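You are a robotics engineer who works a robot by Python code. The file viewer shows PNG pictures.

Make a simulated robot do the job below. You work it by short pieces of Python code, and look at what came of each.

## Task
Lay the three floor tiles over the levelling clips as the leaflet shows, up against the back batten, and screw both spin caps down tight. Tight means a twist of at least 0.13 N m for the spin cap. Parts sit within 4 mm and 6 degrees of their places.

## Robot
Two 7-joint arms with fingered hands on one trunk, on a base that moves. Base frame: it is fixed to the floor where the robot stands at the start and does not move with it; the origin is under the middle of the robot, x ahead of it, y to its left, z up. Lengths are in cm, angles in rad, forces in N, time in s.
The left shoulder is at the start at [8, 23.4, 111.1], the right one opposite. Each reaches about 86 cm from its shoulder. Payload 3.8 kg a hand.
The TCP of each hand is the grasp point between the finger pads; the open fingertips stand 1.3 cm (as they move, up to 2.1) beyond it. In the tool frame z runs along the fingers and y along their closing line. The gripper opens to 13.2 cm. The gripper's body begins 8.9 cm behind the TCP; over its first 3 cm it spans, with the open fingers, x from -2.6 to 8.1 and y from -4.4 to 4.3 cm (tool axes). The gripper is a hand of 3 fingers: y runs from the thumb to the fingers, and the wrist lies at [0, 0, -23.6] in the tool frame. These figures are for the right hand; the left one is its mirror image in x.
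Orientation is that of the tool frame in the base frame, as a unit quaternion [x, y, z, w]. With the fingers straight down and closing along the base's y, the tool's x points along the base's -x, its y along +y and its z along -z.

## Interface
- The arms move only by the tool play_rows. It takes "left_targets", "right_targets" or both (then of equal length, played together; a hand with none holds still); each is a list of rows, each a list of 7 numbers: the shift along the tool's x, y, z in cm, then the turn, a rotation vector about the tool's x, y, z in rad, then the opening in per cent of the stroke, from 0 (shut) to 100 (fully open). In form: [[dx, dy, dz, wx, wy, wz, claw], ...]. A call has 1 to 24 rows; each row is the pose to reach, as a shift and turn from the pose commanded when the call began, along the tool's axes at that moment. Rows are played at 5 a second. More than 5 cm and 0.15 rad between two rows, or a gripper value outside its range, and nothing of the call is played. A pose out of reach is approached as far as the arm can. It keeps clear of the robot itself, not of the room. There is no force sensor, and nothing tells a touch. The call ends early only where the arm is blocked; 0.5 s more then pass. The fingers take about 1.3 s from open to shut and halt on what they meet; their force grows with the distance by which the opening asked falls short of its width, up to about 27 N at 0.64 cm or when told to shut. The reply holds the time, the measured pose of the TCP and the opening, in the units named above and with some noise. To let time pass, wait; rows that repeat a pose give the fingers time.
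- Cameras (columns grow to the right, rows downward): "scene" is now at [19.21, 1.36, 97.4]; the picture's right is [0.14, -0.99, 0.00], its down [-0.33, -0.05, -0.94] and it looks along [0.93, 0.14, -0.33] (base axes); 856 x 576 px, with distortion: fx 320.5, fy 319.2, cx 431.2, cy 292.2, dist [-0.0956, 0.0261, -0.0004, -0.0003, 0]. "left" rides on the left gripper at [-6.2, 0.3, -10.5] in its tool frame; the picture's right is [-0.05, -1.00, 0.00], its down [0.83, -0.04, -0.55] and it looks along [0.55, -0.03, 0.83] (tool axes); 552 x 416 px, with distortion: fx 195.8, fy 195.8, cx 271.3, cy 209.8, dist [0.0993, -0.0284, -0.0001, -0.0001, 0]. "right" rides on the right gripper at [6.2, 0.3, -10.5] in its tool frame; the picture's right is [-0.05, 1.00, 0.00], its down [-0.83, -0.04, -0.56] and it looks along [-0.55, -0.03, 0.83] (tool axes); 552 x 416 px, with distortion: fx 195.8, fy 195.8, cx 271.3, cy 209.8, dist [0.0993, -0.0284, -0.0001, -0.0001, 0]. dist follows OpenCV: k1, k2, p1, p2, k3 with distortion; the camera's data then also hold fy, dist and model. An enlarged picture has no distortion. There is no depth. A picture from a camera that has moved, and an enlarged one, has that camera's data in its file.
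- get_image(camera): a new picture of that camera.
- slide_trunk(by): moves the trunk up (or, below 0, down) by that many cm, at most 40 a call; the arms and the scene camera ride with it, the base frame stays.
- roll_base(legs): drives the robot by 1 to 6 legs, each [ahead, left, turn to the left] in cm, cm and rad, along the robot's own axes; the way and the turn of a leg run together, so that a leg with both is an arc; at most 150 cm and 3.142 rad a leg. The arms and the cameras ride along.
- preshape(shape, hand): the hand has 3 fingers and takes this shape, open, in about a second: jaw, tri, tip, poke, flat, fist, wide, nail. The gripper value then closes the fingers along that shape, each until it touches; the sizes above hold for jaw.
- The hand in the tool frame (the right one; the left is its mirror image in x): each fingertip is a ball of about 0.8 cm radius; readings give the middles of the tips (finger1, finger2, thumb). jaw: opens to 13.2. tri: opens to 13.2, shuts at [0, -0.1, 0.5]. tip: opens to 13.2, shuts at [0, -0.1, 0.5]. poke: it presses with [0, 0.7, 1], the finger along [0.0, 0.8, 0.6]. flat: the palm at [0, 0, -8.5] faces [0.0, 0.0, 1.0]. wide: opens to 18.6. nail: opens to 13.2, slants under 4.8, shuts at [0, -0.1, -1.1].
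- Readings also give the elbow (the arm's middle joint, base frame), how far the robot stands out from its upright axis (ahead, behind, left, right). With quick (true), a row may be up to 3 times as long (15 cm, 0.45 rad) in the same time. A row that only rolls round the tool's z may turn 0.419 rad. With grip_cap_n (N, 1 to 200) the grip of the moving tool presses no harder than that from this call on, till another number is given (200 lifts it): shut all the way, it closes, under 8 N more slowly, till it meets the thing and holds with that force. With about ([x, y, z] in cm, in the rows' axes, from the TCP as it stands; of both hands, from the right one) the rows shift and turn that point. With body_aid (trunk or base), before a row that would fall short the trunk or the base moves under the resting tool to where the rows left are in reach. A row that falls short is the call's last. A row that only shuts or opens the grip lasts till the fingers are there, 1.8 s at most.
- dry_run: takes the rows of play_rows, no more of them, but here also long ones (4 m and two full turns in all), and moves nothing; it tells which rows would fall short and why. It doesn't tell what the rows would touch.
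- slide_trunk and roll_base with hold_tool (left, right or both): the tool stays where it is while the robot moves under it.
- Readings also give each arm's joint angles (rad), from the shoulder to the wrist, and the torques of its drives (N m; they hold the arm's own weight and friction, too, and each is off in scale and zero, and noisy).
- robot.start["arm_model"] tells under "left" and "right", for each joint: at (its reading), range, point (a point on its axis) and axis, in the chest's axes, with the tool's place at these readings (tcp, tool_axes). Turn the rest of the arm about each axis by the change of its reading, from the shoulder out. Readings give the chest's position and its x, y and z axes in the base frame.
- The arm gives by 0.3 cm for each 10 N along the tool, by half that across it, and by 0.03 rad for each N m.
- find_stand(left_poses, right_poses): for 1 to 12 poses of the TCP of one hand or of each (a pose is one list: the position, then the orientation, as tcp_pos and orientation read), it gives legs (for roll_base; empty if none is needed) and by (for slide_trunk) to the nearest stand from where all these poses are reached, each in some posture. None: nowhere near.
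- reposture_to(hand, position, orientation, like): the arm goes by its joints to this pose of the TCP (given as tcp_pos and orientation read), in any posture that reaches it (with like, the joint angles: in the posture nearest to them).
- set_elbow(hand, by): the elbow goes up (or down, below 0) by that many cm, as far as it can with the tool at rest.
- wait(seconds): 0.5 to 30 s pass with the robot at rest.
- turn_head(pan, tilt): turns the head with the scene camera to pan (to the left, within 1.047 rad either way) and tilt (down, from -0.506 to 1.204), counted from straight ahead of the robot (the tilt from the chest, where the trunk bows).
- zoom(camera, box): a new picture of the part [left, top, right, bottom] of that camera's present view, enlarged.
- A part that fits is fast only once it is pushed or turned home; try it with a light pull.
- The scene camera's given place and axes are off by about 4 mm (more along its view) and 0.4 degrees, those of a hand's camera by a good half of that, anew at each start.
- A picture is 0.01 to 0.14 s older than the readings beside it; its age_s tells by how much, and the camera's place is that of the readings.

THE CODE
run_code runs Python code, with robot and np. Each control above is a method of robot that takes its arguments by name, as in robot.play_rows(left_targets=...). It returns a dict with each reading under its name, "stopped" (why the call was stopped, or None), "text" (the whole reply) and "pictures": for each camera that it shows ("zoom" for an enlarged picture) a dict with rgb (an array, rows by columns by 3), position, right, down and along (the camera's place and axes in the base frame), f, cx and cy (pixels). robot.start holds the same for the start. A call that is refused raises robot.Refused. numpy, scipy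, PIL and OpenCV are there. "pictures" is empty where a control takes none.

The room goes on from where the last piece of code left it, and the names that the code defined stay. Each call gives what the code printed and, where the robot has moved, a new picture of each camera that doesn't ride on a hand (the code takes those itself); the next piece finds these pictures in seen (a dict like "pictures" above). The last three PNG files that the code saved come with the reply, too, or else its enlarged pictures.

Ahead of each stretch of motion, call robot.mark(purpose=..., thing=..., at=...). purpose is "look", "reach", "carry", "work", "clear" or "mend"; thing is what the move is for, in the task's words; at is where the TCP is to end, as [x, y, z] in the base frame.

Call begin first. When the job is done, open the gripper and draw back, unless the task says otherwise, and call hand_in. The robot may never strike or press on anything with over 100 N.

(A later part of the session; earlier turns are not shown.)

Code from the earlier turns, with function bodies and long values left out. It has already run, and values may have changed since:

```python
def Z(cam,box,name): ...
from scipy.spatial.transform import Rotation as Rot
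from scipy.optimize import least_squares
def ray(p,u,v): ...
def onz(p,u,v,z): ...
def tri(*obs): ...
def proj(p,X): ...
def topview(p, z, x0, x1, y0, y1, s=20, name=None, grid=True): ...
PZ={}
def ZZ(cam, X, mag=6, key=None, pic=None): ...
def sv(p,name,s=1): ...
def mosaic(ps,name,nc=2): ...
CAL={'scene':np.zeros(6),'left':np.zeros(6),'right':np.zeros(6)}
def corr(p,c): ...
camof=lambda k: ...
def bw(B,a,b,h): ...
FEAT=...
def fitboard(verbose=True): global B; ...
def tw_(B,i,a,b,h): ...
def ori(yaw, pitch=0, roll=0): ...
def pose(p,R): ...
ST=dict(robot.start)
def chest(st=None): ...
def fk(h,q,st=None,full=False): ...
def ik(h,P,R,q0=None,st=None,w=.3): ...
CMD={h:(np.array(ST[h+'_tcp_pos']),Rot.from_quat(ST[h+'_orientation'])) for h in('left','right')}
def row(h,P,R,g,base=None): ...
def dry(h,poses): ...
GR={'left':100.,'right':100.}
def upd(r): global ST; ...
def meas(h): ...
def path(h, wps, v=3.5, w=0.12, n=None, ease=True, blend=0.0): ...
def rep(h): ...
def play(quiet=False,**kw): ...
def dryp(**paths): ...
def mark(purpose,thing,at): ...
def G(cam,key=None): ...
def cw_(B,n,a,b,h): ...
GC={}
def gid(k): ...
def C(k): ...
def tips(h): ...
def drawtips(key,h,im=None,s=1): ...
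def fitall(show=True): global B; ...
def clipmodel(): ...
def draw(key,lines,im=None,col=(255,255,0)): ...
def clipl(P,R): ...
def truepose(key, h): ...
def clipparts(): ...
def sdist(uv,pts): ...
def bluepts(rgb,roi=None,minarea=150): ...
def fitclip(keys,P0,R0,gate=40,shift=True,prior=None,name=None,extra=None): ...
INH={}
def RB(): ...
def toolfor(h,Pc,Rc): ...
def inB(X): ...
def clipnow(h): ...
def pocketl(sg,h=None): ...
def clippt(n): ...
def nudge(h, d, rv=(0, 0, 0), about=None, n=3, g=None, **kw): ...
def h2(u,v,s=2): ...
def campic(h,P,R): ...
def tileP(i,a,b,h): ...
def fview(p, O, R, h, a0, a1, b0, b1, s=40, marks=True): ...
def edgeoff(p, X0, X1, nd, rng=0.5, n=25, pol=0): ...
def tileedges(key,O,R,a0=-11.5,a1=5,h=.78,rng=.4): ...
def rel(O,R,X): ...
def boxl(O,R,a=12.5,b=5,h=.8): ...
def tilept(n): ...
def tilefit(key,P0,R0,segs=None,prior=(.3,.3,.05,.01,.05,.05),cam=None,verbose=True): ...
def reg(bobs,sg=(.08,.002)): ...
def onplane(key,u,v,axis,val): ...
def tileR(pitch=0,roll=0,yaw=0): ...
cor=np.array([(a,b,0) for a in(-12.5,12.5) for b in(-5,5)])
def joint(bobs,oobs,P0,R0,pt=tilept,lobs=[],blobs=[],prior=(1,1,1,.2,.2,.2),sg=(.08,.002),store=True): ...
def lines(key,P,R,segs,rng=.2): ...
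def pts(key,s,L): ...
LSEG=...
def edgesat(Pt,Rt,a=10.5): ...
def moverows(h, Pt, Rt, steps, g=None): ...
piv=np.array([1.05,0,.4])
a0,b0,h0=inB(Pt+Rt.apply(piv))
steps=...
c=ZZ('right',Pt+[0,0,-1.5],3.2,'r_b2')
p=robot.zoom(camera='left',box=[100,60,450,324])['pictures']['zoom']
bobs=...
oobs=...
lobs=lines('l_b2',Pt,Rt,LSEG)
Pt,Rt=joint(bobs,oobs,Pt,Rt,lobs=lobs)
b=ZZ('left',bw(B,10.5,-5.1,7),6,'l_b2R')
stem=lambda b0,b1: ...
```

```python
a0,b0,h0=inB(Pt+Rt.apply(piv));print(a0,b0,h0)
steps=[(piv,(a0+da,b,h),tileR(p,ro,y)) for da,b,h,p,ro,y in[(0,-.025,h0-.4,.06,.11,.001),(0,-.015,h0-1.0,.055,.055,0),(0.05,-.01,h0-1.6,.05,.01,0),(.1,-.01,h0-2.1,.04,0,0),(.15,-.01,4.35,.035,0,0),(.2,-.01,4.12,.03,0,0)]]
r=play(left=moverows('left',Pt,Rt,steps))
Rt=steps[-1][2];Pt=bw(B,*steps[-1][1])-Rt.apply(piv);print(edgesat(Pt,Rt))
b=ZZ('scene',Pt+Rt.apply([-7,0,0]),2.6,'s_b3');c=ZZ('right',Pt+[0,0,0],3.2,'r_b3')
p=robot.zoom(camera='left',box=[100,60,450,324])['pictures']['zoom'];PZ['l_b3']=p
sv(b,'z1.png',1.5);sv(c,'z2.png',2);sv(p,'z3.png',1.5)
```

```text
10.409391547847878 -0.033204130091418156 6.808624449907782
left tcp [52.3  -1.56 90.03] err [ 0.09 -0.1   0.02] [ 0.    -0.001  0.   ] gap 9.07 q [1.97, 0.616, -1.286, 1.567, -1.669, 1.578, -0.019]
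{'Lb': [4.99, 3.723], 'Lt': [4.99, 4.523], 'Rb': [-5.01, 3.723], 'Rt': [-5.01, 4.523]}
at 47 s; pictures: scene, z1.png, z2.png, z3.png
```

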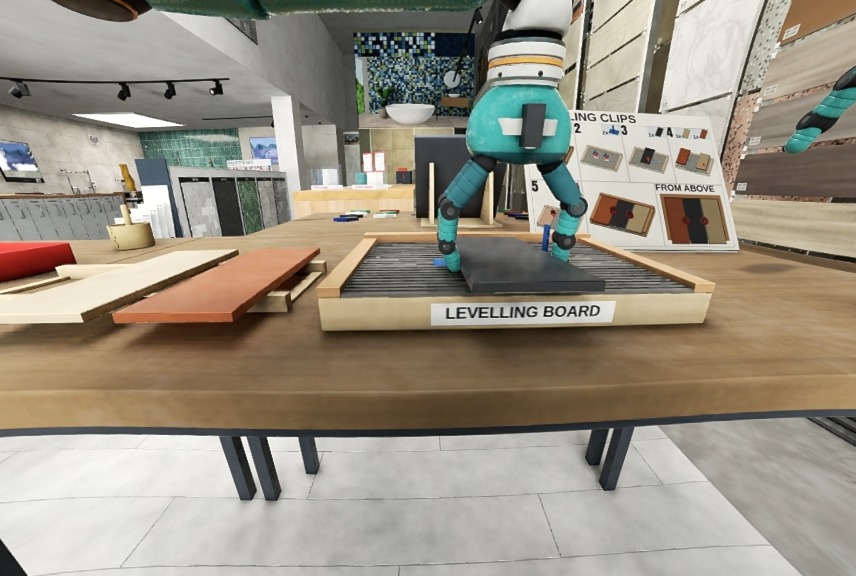

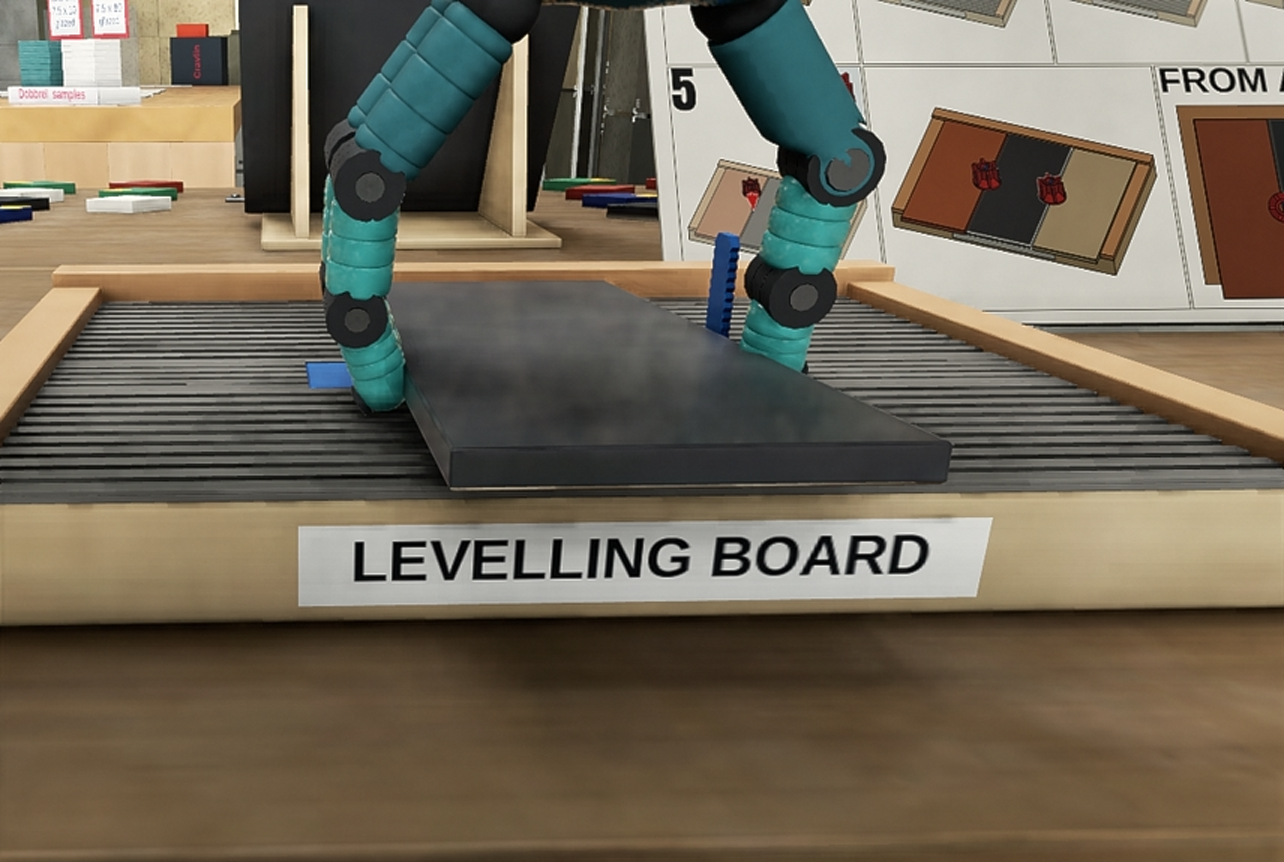

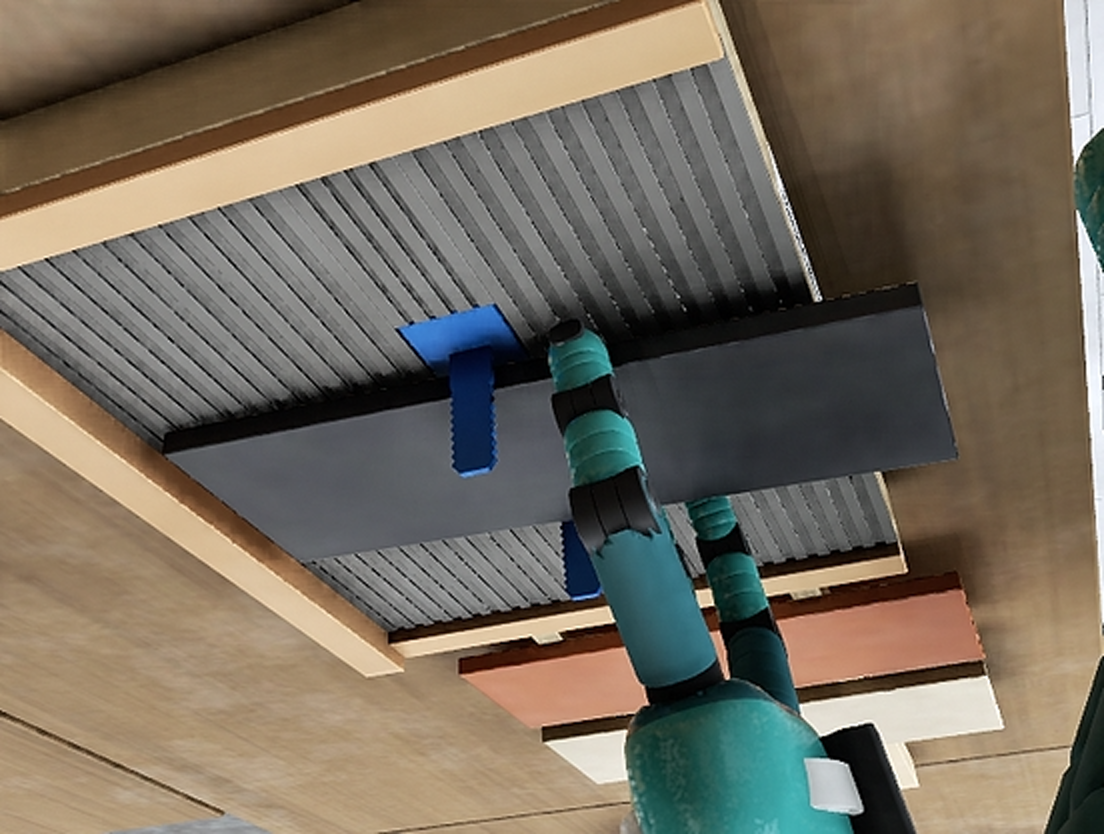

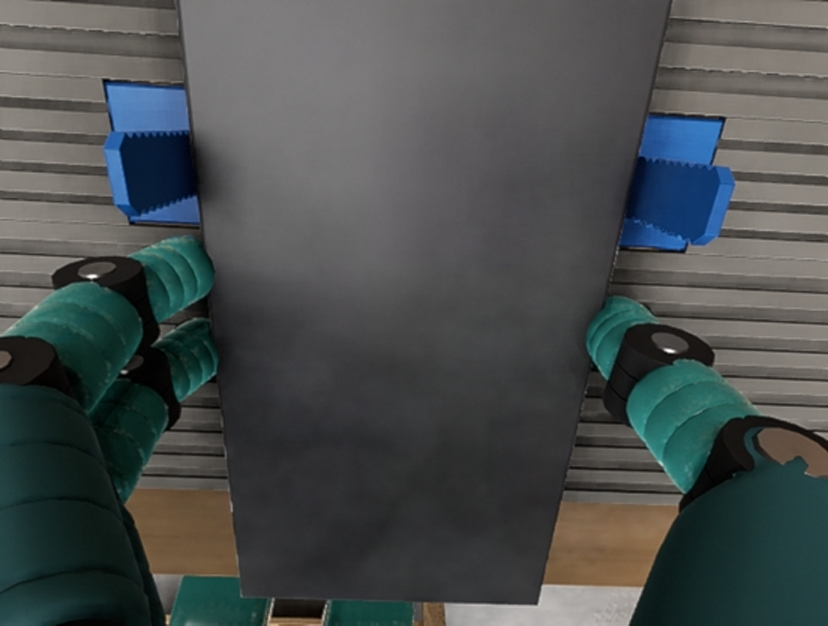

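```python
bobs=pts('s_b3',1.5,[('BLb',59,265),('BLs',101,287),('BRs',847,283),('BRf',894,267),('PLbl',303,362)])+pts('r_b3',2,[('PRbr',395,328),('PRfr',495,303),('BLb',367,677),('BLs',389,643),('Rti',724,57)])+pts('l_b3',1.5,[('PRbr',727,117),('PRfr',686,252),('PLbl',102,79),('PLfl',129,224)])
oobs=pts('s_b3',1.5,[('FLt',451,447),('FLb',449,489),('FRt',953,441),('FRb',946,484),('BRt',605,280)])+pts('r_b3',2,[('BRb',166,432),('BRt',163,453),('FRb',917,282),('FRt',921,305),('FLt',958,458)])+pts('l_b3',1.5,[('FLt',242,597),('FRt',539,604)])
Pt,Rt=joint(bobs,oobs,Pt,Rt)
print(edgesat(Pt,Rt));print(inB(Pt+Rt.apply(cor)).round(2));print(inB(tips('left')).round(2),rel(Pt,Rt,tips('left')).round(2))
b=ZZ('scene',tips('left')[1]+[0,-1,0],6,'s_b3z');sv(b,'z1.png')
```

```text
[]
in board [9.52  0.032 3.896] ypr [-0.0019  0.0376 -0.0009] sd [0.039 0.038 0.036 0.004 0.002 0.003] gc [0.005, 0.08, 0.115, -0.002, 0.0, 0.0, 0.052, -0.005, -0.052, -0.001, 0.001, -0.001, 0.007, -0.006, 0.023, -0.0, 0.001, -0.0]
{'Lb': [5.03, 3.855], 'Lt': [5.031, 4.655], 'Rb': [-4.97, 3.864], 'Rt': [-4.969, 4.664]}
[[-2.98 -4.94  4.37]
 [-2.96  5.06  4.36]
 [22.   -4.99  3.43]
 [22.02  5.01  3.42]]
[[ 8.17  5.53  4.74]
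 [ 5.8   5.69  4.45]
 [ 7.09 -5.51  4.65]] [[-1.39  5.49  0.79]
 [-3.75  5.66  0.42]
 [-2.44 -5.55  0.66]]
at 47 s; pictures: z1.png
```

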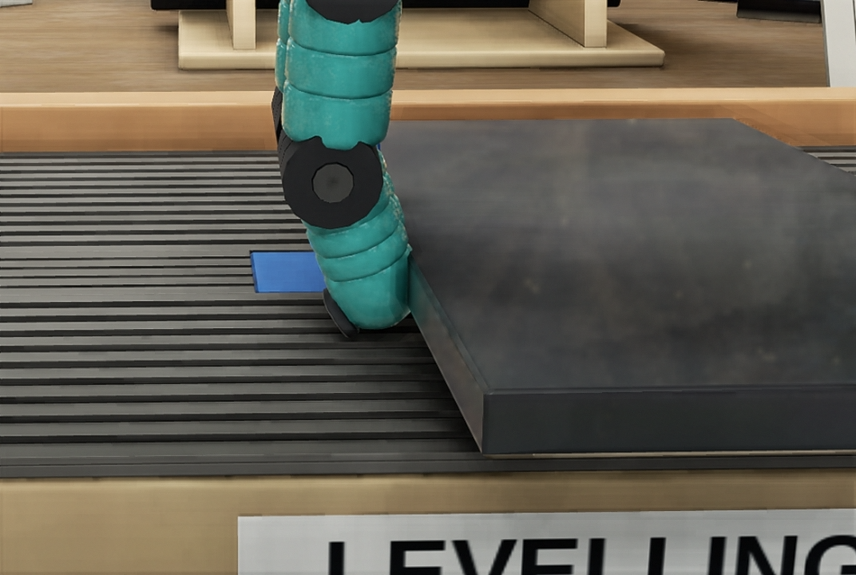

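```python
P,R=CMD['left'];D=Rot.from_rotvec(RB().apply([0,.03,0]))
P1=P+RB().apply([0,-.02,-.28]);R1=D*R
r=play(left=[(P+[0,0,-.15],Rot.from_rotvec(RB().apply([0,.015,0]))*R,60),(P1,R1,60),(P1,R1,60),(P1,R1,66),(P1,R1,69),(P1,R1,72),(P1,R1,77),(P1,R1,84)])
b=ZZ('scene',Pt+Rt.apply([-7,0,0]),2.6,'s_b4');sv(b,'z1.png')
print(ST['left_fingertips'],inB(tips('left')).round(2))
```

```text
left tcp [52.24 -1.43 89.8 ] err [0.03 0.05 0.07] [ 0.001 -0.001  0.   ] gap 11.46 q [1.963, 0.607, -1.281, 1.536, -1.646, 1.581, -0.045]
[[-1.19, 6.32, 0.5], [1.24, 7.01, 0.42], [-0.04, -6.55, 0.47]] [[ 8.15  6.59  4.46]
 [ 5.72  7.28  4.25]
 [ 7.   -6.28  4.41]]
at 49 s; pictures: scene, z1.png
```

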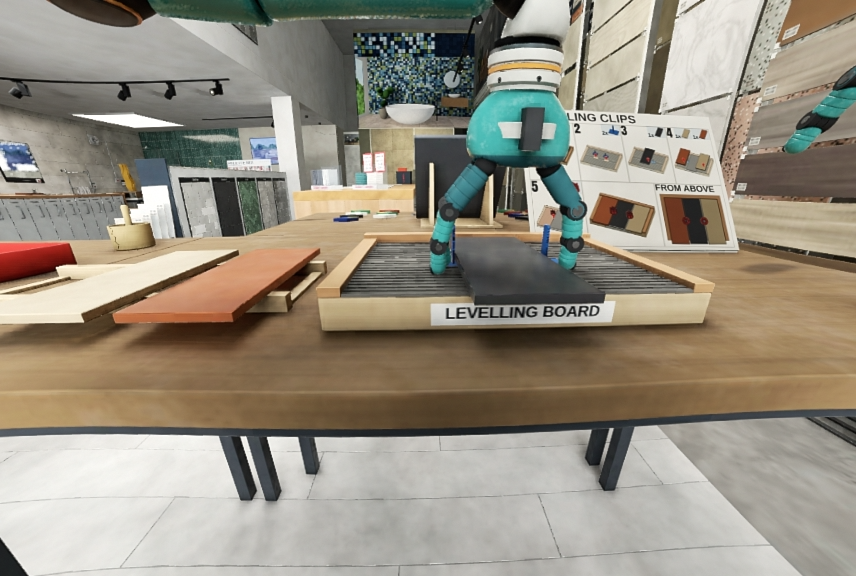

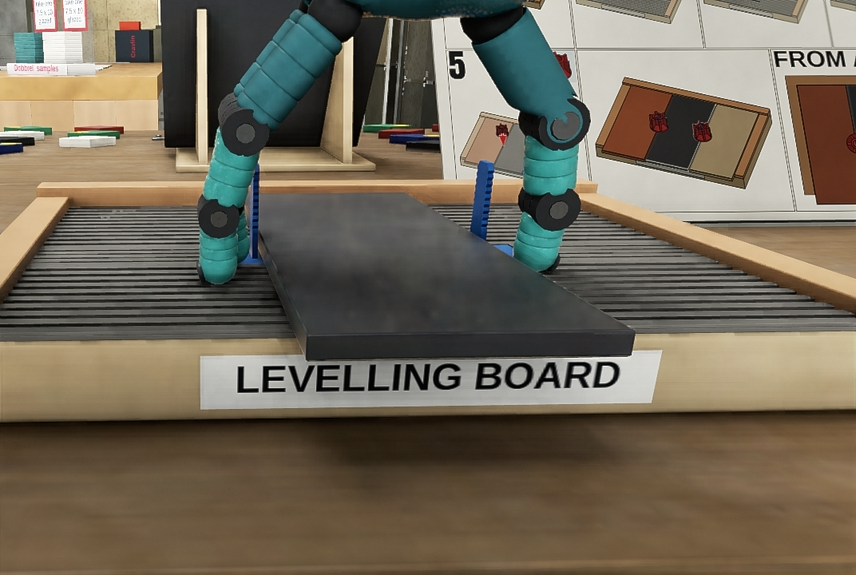

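```python
Rp=ori(B['yaw'],-.05)
bobs=pts('s_b4',1,[('BLb',43,183),('BLs',69,198),('BRs',567,195),('BRf',599,184)])
Pt,Rt=joint(bobs,pts('s_b4',1,[('FLt',307,336),('FRt',635,332),('FLb',307,360),('FRb',632,356),('BRt',408,192)]),bw(B,9.52,0,B['hbed']),RB(),prior=(.3,.3,.02,.002,.002,.05))
P=CMD['left'][0]
pl=path('left',[(P+RB().apply([-.8,0,1.7]),Rp,84),(bw(B,-4.6,6.2,6.2),Rp,84),(bw(B,-4.9,6.3,4.3),Rp,84),(bw(B,-4.2,6.3,4.25),Rp,84)],v=2.2,blend=.35)
print([inB(p).round(1).tolist() for p,R,g in pl])
mark('reach','black floor tile',bw(B,-4.2,6.3,4.25))
r=play(left=pl)
mark('work','black floor tile',bw(B,-2.8,6.3,4.25))
r=play(left=[(bw(B,a,6.3,4.25),Rp,84) for a in(-3.8,-3.4,-3.1,-2.9)])
print(inB(tips('left')).round(2))
c=ZZ('right',bw(B,21,-1,4),6,'r_b5');sv(c,'z1.png',2)
b=ZZ('scene',bw(B,3,0,4),2.6,'s_b5');sv(b,'z2.png',1.5)
```

```text
[(('s_b4', 'BRt'), [-0.0, 1.8])]
in board [ 9.668 -0.181  3.337] ypr [-0.0024 -0.0004 -0.0005] sd [0.096 0.052 0.02  0.002 0.002 0.003] gc [-0.013, 0.01, 0.014, 0.001, -0.001, 0.0]
[[6.6, 0.2, 5.2], [5.8, 0.4, 6.4], [4.1, 1.4, 6.4], [2.2, 2.4, 6.4], [0.4, 3.4, 6.3], [-1.4, 4.4, 6.3], [-3.2, 5.4, 6.2], [-4.7, 6.2, 5.6], [-4.6, 6.3, 4.4], [-4.2, 6.3, 4.2]]
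left tcp [40.19  2.46 89.23] err [-0.08 -0.14  0.02] [ 0.004 -0.002  0.002] gap 10.98 q [1.901, 0.775, -1.251, 2.032, -1.574, 1.597, 0.274]
left tcp [41.62  2.74 89.11] err [ 0.07 -0.09 -0.1 ] [ 0.004 -0.002 -0.002] gap 11.01 q [1.897, 0.782, -1.251, 1.993, -1.576, 1.597, 0.225]
[[-1.62 12.52  3.74]
 [-4.   12.67  3.64]
 [-2.82 -0.23  3.68]]
at 53 s; pictures: scene, z1.png, z2.png
```

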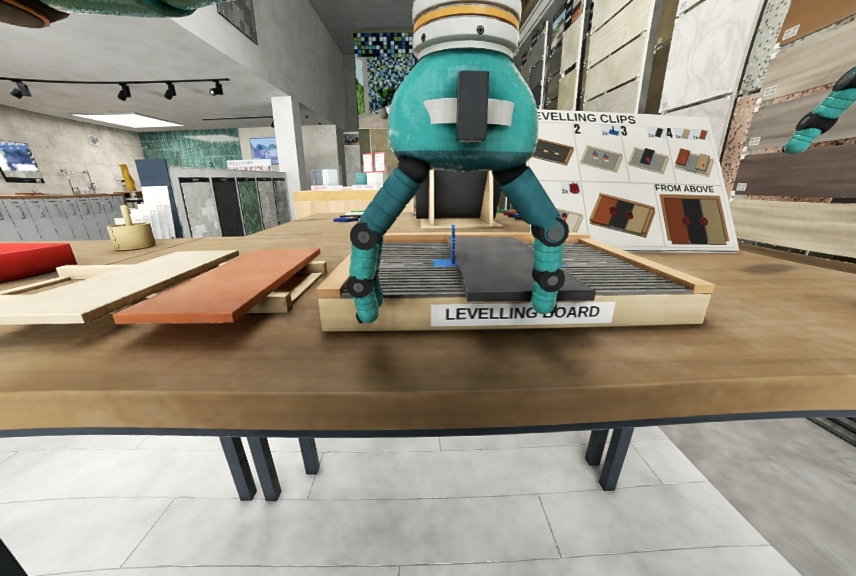

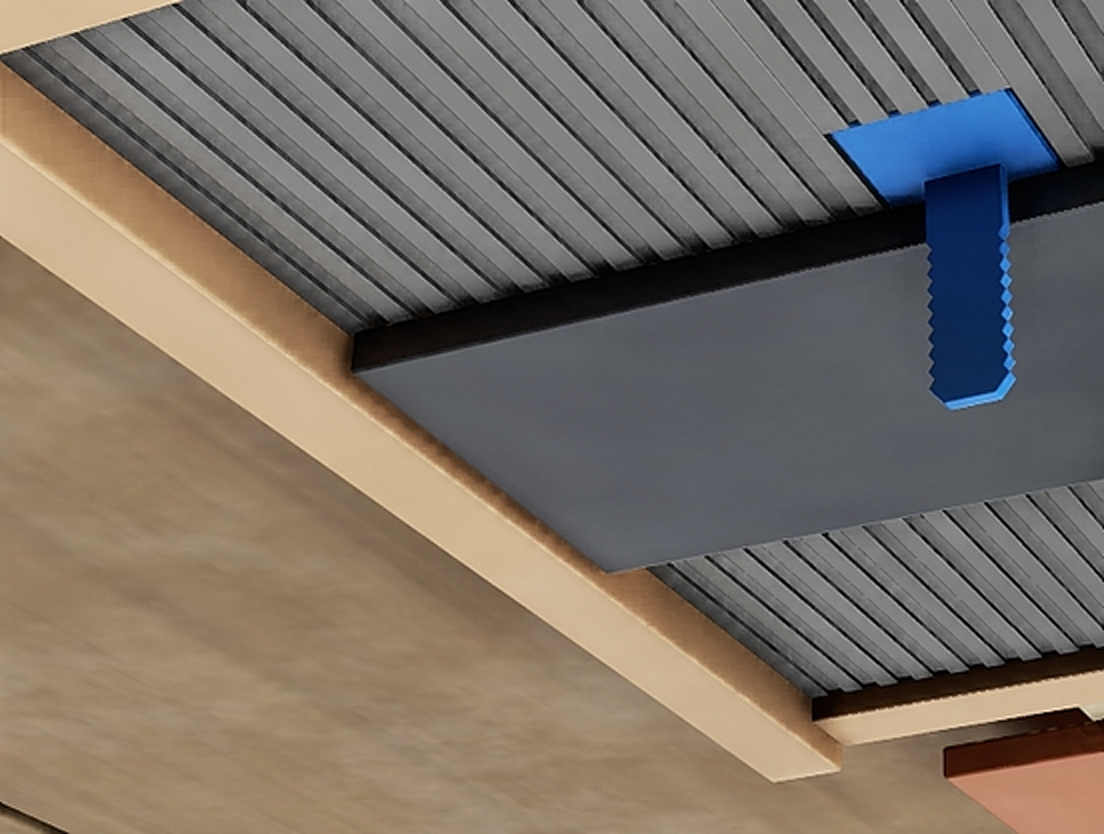

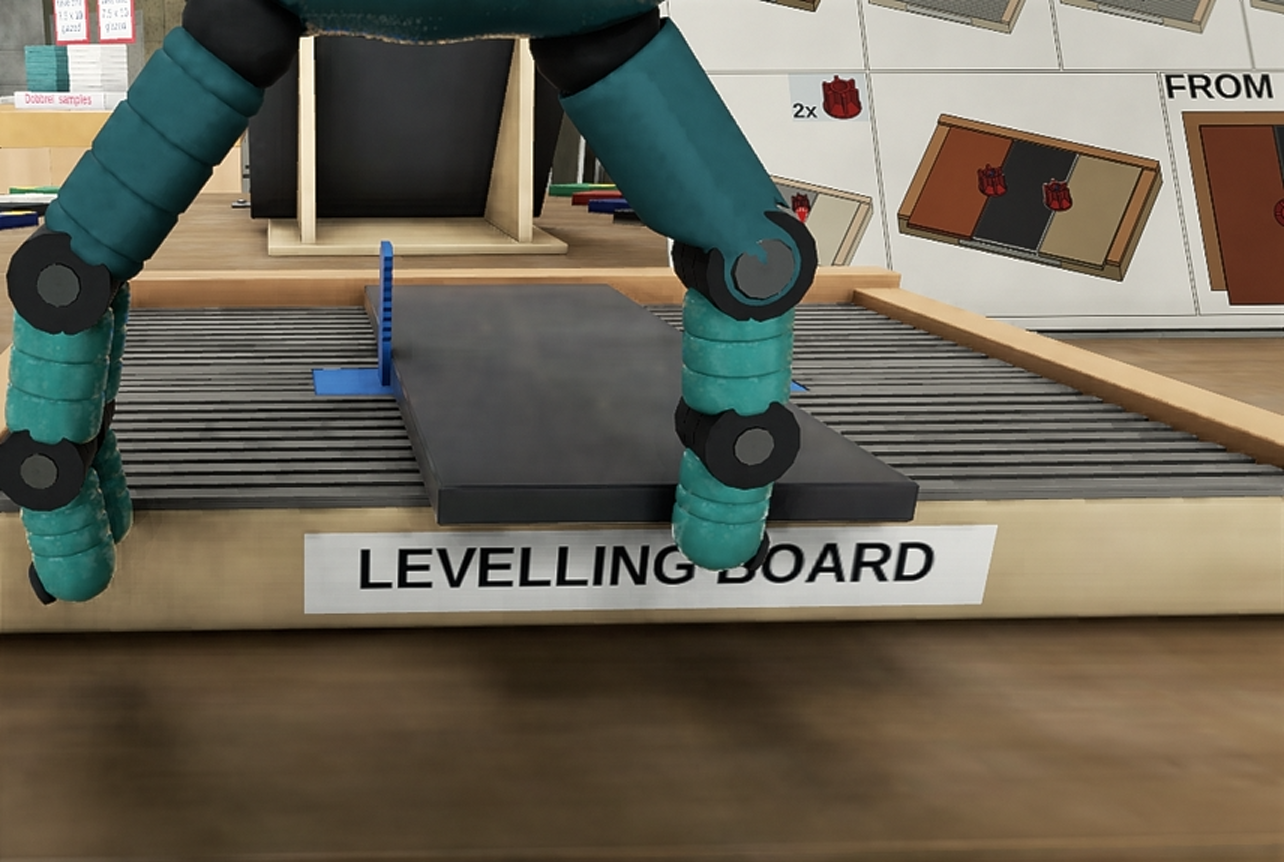

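```python
bobs=pts('r_b5',2,[('PRbr',827,133),('PRfr',1012,87),('BLb',775,782),('BLs',813,720)])+pts('s_b5',1.5,[('BRs',854,290),('BRf',901,274),('PLbl',311,369),('PLfl',313,396)])
blobs=[('r_b5',((B['D'],-15,B['hbed']),(B['D'],15,B['hbed'])),np.array([h2(10,64),h2(805,692)]))]
oobs=pts('r_b5',2,[('BRb',355,333),('BRt',352,372),('BLt',607,574)])+pts('s_b5',1.5,[('FLt',439,488),('FLb',439,524),('FRt',919,483),('FRb',913,519),('BRt',607,284),('BLt',365,286)])
Pt,Rt=joint(bobs,oobs,bw(B,10.45,0,B['hbed']),RB(),blobs=blobs,prior=(.3,.3,.03,.002,.002,.05))
print(inB(Pt+Rt.apply(cor)).round(2),B['D'])
p=robot.zoom(camera='left',box=[200,0,552,265])['pictures']['zoom'];PZ['l_b5']=p
OB=np.array([B['x'],B['y'],B['z']])
mosaic([fview(C('l_b5'),OB,RB(),B['hbed']+.8,-4,7,-7,8,40),fview(C('r_b5'),OB,RB(),B['hbed'],15,26,-7,8,40)],'z1.png')
```

```text
[]
in board [10.418  0.071  3.369] ypr [-0.0122  0.     -0.0007] sd [0.04  0.035 0.026 0.002 0.001 0.002] gc [0.009, -0.033, -0.017, -0.001, 0.001, 0.0, 0.022, 0.029, 0.004, 0.0, -0.0, 0.0]
[[-2.14 -4.78  3.37]
 [-2.02  5.22  3.37]
 [22.86 -5.08  3.37]
 [22.98  4.92  3.37]] 22.952756626251176
z1.png cell 600 440
at 53 s; pictures: z1.png
```

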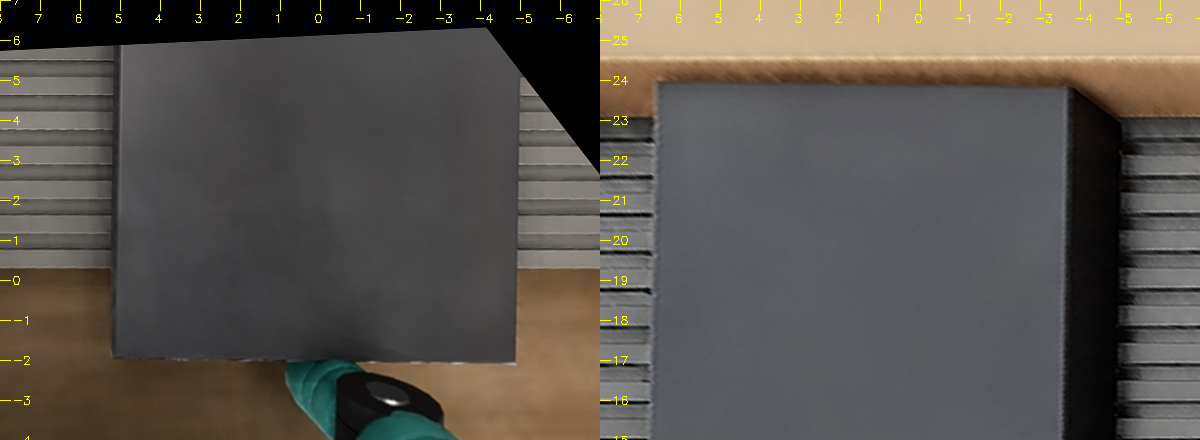

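```python
r=play(left=[(bw(B,-2.8,6.25,4.25),Rp,84),(bw(B,-2.74,6.1,4.25),Rp,84)])
p=robot.zoom(camera='left',box=[200,0,552,265])['pictures']['zoom'];PZ['l_b6']=p
c=ZZ('right',bw(B,21,-1,4),6,'r_b6');sv(c,'z2.png',2)
b=ZZ('scene',bw(B,3,0,4),2.6,'s_b6');sv(b,'z3.png',1.5)
mosaic([fview(C('l_b6'),OB,RB(),B['hbed']+.8,-4,7,-7,8,40),fview(C('r_b6'),OB,RB(),B['hbed'],15,26,-7,8,40)],'z1.png')
```

```text
left tcp [41.8   2.61 89.17] err [ 0.06 -0.05 -0.04] [ 0.004 -0.002 -0.002] gap 11.04 q [1.899, 0.777, -1.251, 1.984, -1.574, 1.599, 0.22]
z1.png cell 600 440
at 54 s; pictures: scene, z2.png, z3.png, z1.png
```

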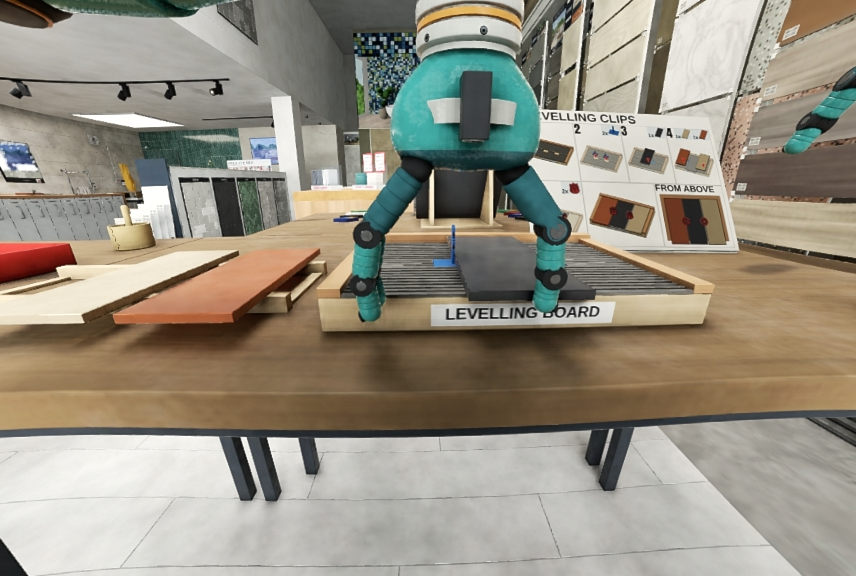

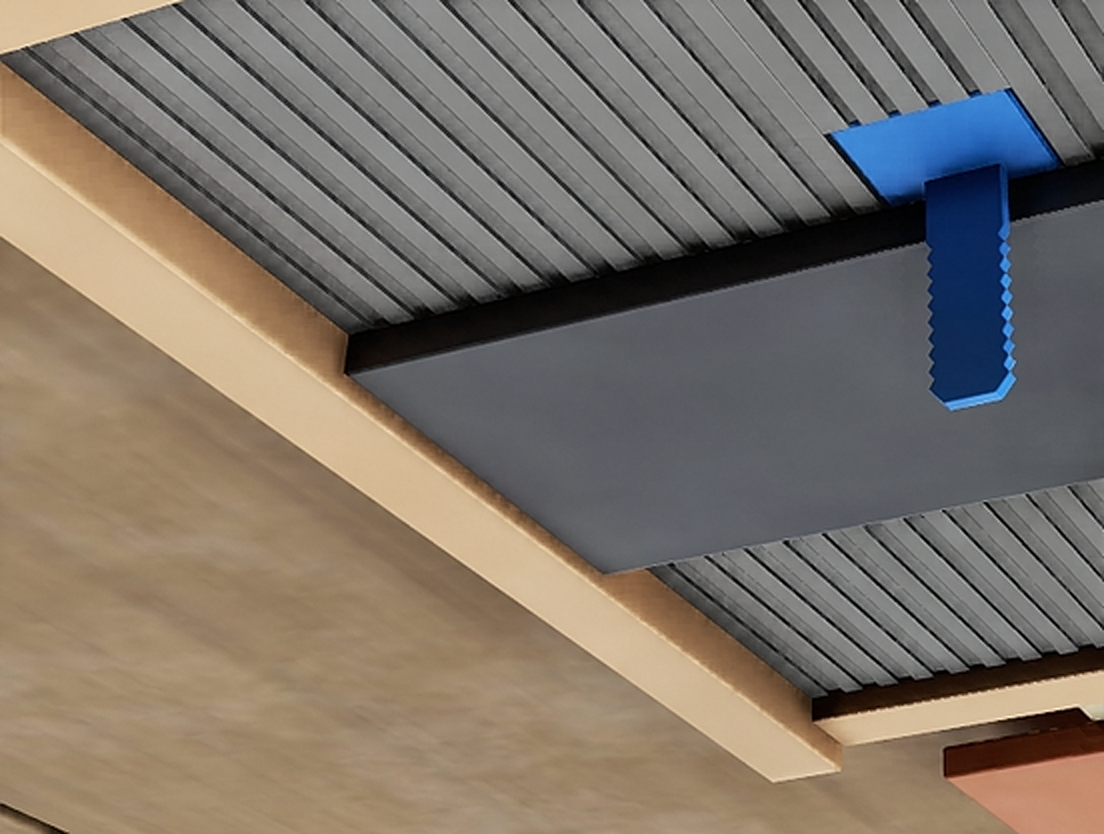

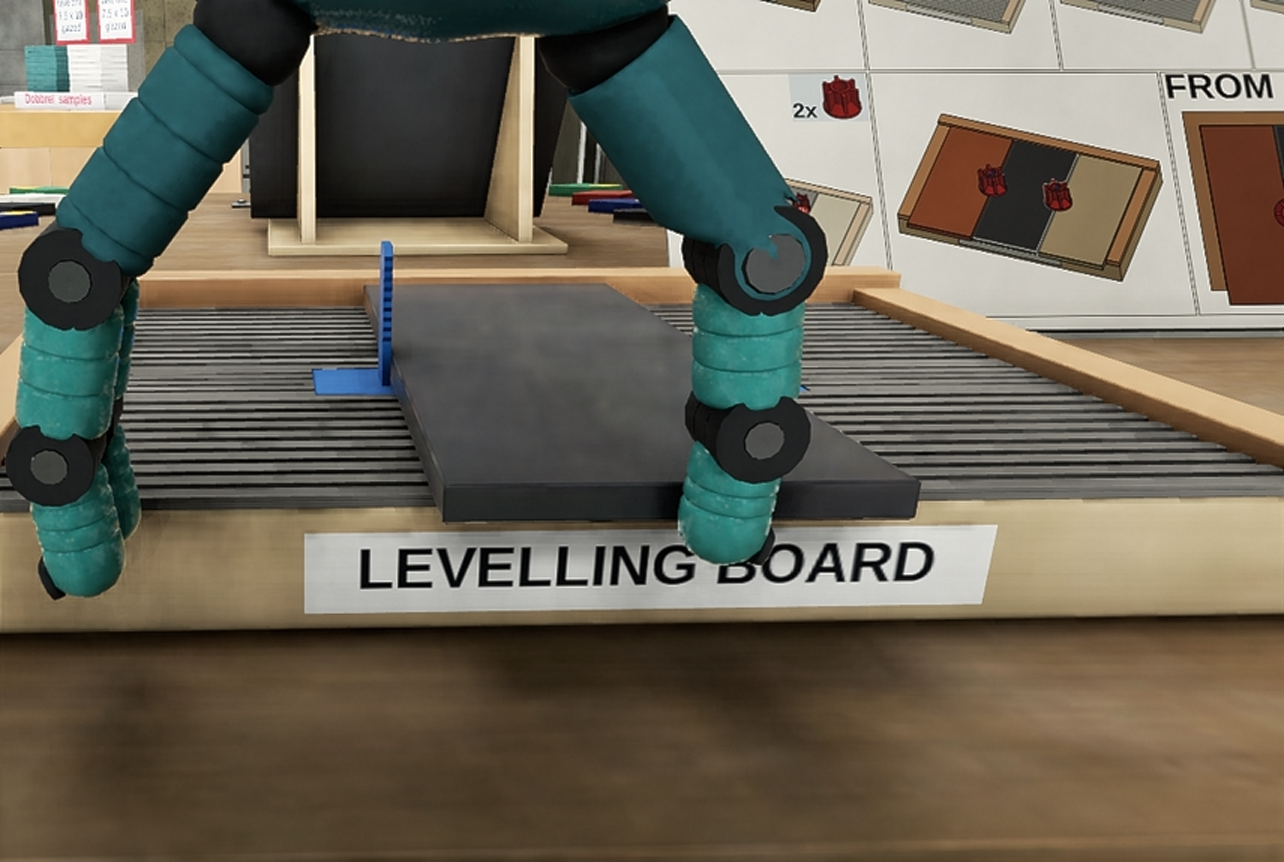

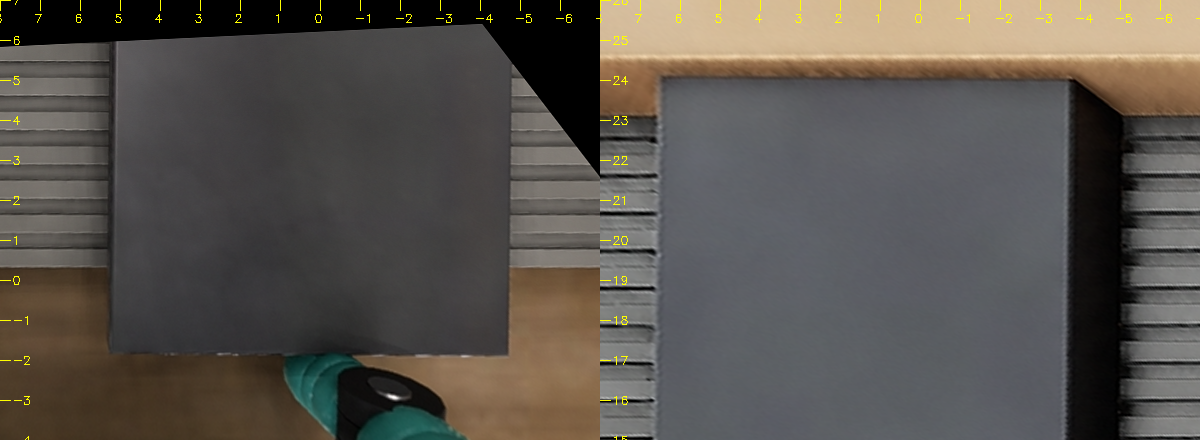

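```python
O1=tileP(1,0,0,0);RT=Rot.from_euler('z',B['a1']);R1=ori(B['a1'])
H1=O1+RT.apply([-.9,0,3.6])
pl=path('left',[(bw(B,-3.8,6.6,5.0),Rp,84),(bw(B,-3.3,9.5,7.6),Rp,84),(H1+[-1,-4,1.5],R1,84),(H1,R1,84)],v=3.6,blend=.45)
print([inB(p).round(1).tolist() for p,R,g in pl])
mark('reach','red floor tile',H1)
r=play(left=pl)
p=robot.zoom(camera='left',box=[100,0,450,320])['pictures']['zoom'];PZ['l_t1']=p
tileedges('l_t1',O1,RT,a0=-1,a1=5)
tileedges('l_t1',O1,RT,a0=-12,a1=-8)
mosaic([fview(C('l_t1'),O1,RT,.8,-14,8,-9,9,35),fview(C('l_t1'),O1,RT,0,-14,8,-9,9,35)],'z1.png')
b=ZZ('scene',bw(B,8,10,4),3,'s_b7');sv(b,'z2.png',1.5)
```

```text
[[-3.3, 6.4, 4.7], [-3.6, 7.8, 6.1], [-2.7, 10.3, 7.5], [-0.8, 12.9, 7.5], [1.1, 15.6, 7.3], [3.0, 18.3, 7.2], [4.9, 20.9, 7.1], [6.9, 23.6, 7.0], [8.5, 26.3, 6.4], [9.3, 28.2, 5.7], [9.6, 28.9, 5.4]]
left tcp [50.01 27.2  90.27] err [ 0.   -0.02 -0.1 ] [-0.002 -0.    -0.001] gap 11.05 q [1.698, 1.361, -1.145, 1.834, -1.471, 1.573, -0.504]
left (array([ 0.004, -0.015]), 0.009) right (array([-0.012, -0.017]), 0.005) front (array([0.163, 0.097]), 0.017)
left (array([0.03, 0.05]), 0.014) right (array([0.133, 0.071]), 0.015) front (array([0.163, 0.097]), 0.017)
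z1.png cell 630 770
at 56 s; pictures: scene, z1.png, z2.png
```

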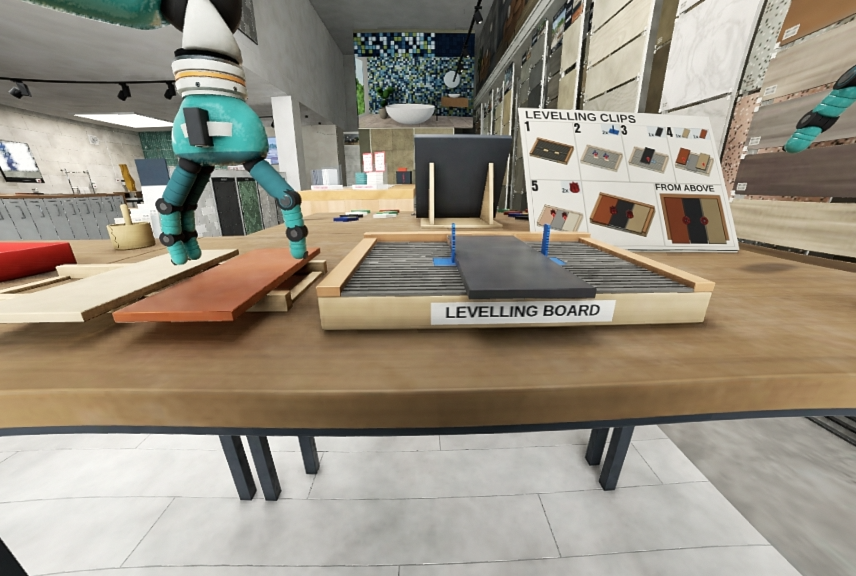

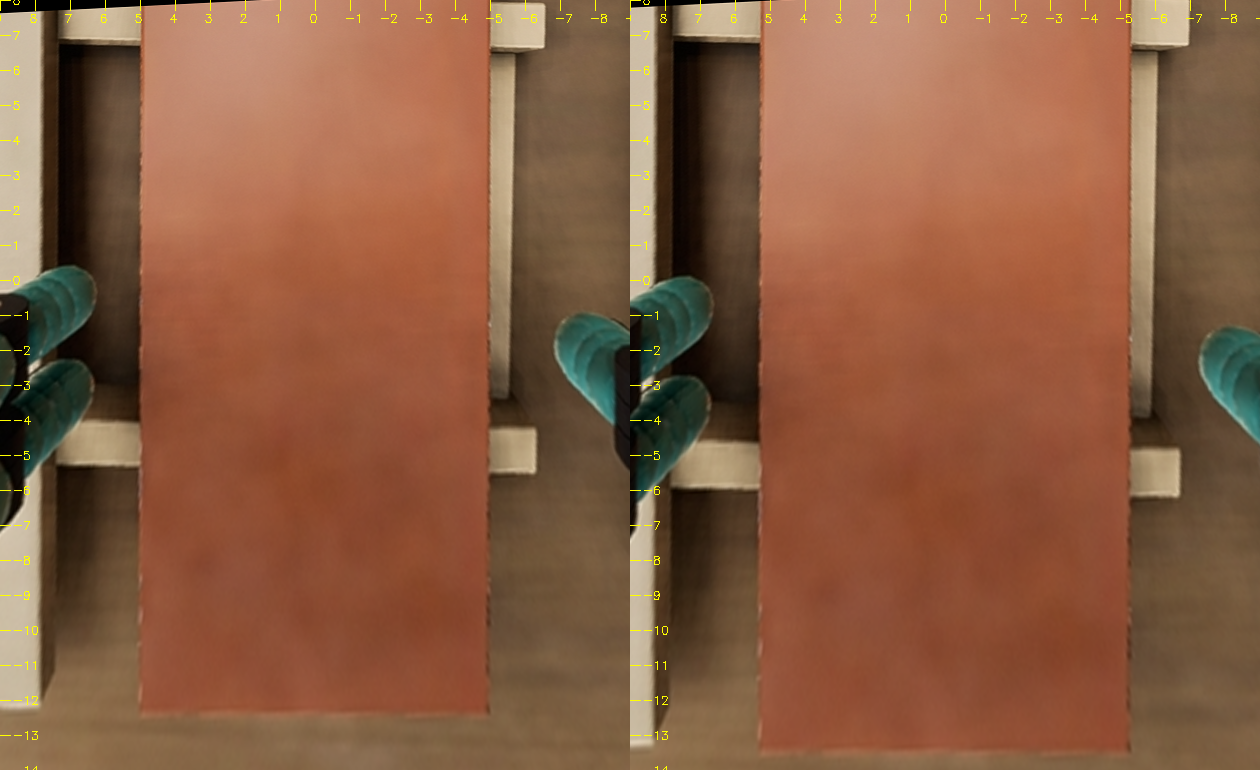

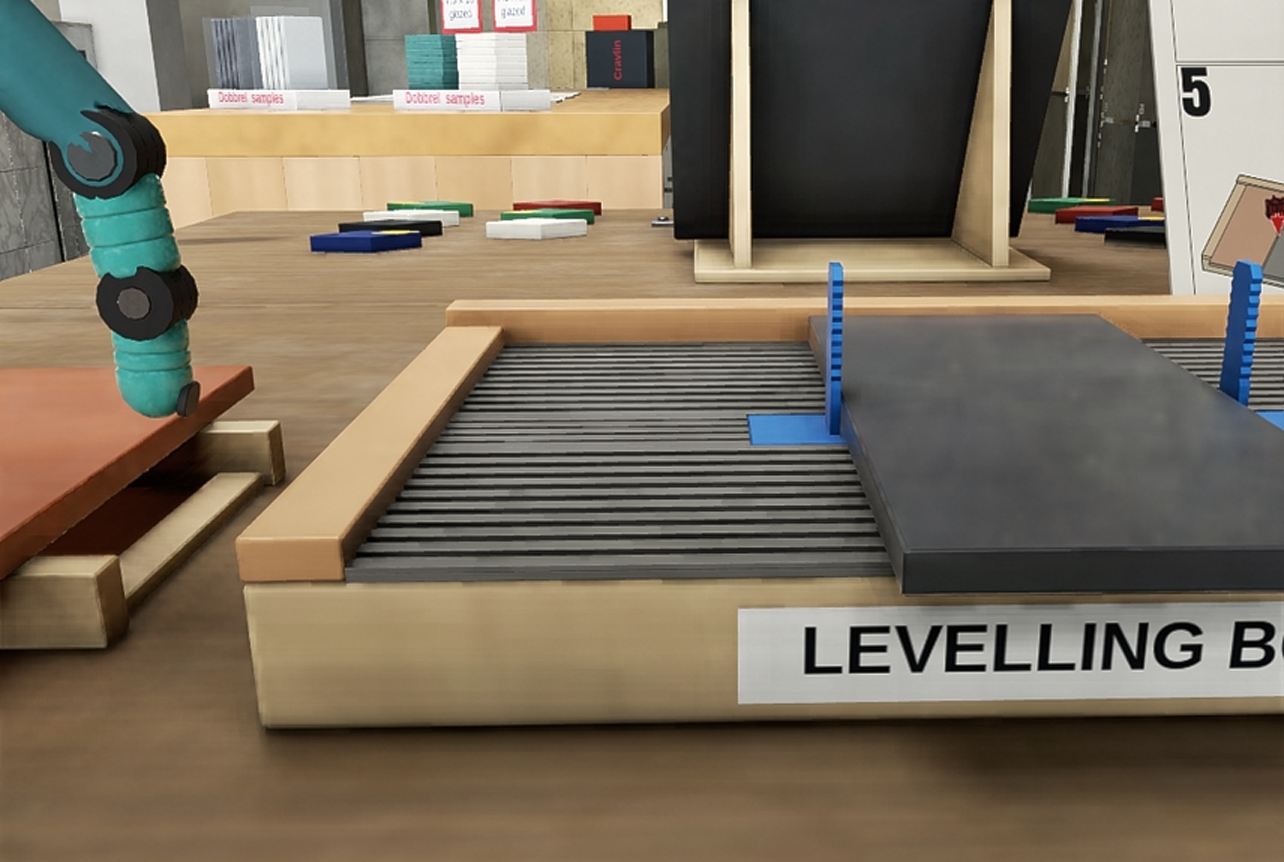

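```python
reg(pts('s_b7',1.5,[('BLb',453,300),('BLs',504,327),('Lto',235,540),('Lti',340,538),('Lbi',346,581),('PLbl',746,415),('PLfl',750,446)]))
for n,(u,v,a) in dict(stemL=(829,435,9.81),stemR=(840,435,9.81),midFL=(903,551,-2.04),midBL=(809,317,22.95),batF=(346,569,0),batB=(504,346,22.95)).items(): print(n,onplane('s_b7',*h2(u,v,1.5),0,a).round(3))
O1=O1+RT.apply([.1,.02,0]);RT=Rot.from_euler('z',B['a1']-.004);R1=ori(B['a1']-.004)
g1=O1+RT.apply([-.9,.06,1.1])
mark('reach','red floor tile',g1)
r=play(left=[(g1+[0,0,1.7],R1,84),(g1+[0,0,.8],R1,83),(g1+[0,0,.2],R1,82),(g1,R1,82),(g1,R1,82),(g1,R1,60)])
print(ST['left_fingertips'],rel(O1,RT,tips('left')).round(2).tolist())
Pg,Rg=meas('left');INH['left']=(Rg.inv().apply(O1-Pg),Rg.inv()*RT)
mark('carry','red floor tile',bw(B,8.4,10.35,5.5))
r=play(left=[(g1+[0,0,z],R1,60) for z in(.2,.7,1.4,2.2,2.8)])
Pt,Rt=clipnow('left')
p=robot.zoom(camera='left',box=[100,60,450,324])['pictures']['zoom'];PZ['l_r0']=p
b=ZZ('scene',Pt+Rt.apply([-5,0,-1]),2.6,'s_r0');c=ZZ('right',Pt,5,'r_r0')
sv(draw('s_r0',boxl(Pt,Rt)),'z1.png',1.5);sv(draw('r_r0',boxl(Pt,Rt)),'z2.png',2)
```

```text
[] gc [0.003, -0.024, 0.003, -0.0, 0.0, 0.0]
stemL [9.81  5.372 3.342]
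stemR [9.81  5.09  3.339]
midFL [-2.04   5.169  4.248]
midBL [22.95   4.895  4.204]
batF [ 0.    15.347  3.32 ]
batB [22.95  15.396  3.286]
left tcp [50.12 27.29 87.82] err [ 0.03 -0.03 -0.05] [-0.004 -0.     0.003] gap 9.26 q [1.67, 1.354, -1.185, 1.836, -1.501, 1.513, -0.508]
[[-1.19, 5.48, 0.45], [1.32, 5.49, 0.49], [0.03, -5.6, 0.49]] [[0.29, 5.5, 0.57], [-2.22, 5.51, 0.53], [-0.89, -5.58, 0.58]]
left tcp [50.09 27.32 90.57] err [-0.  -0.  -0.1] [-0.002 -0.     0.003] gap 9.18 q [1.714, 1.363, -1.159, 1.831, -1.463, 1.571, -0.508]
at 60 s; pictures: scene, z1.png, z2.png
```

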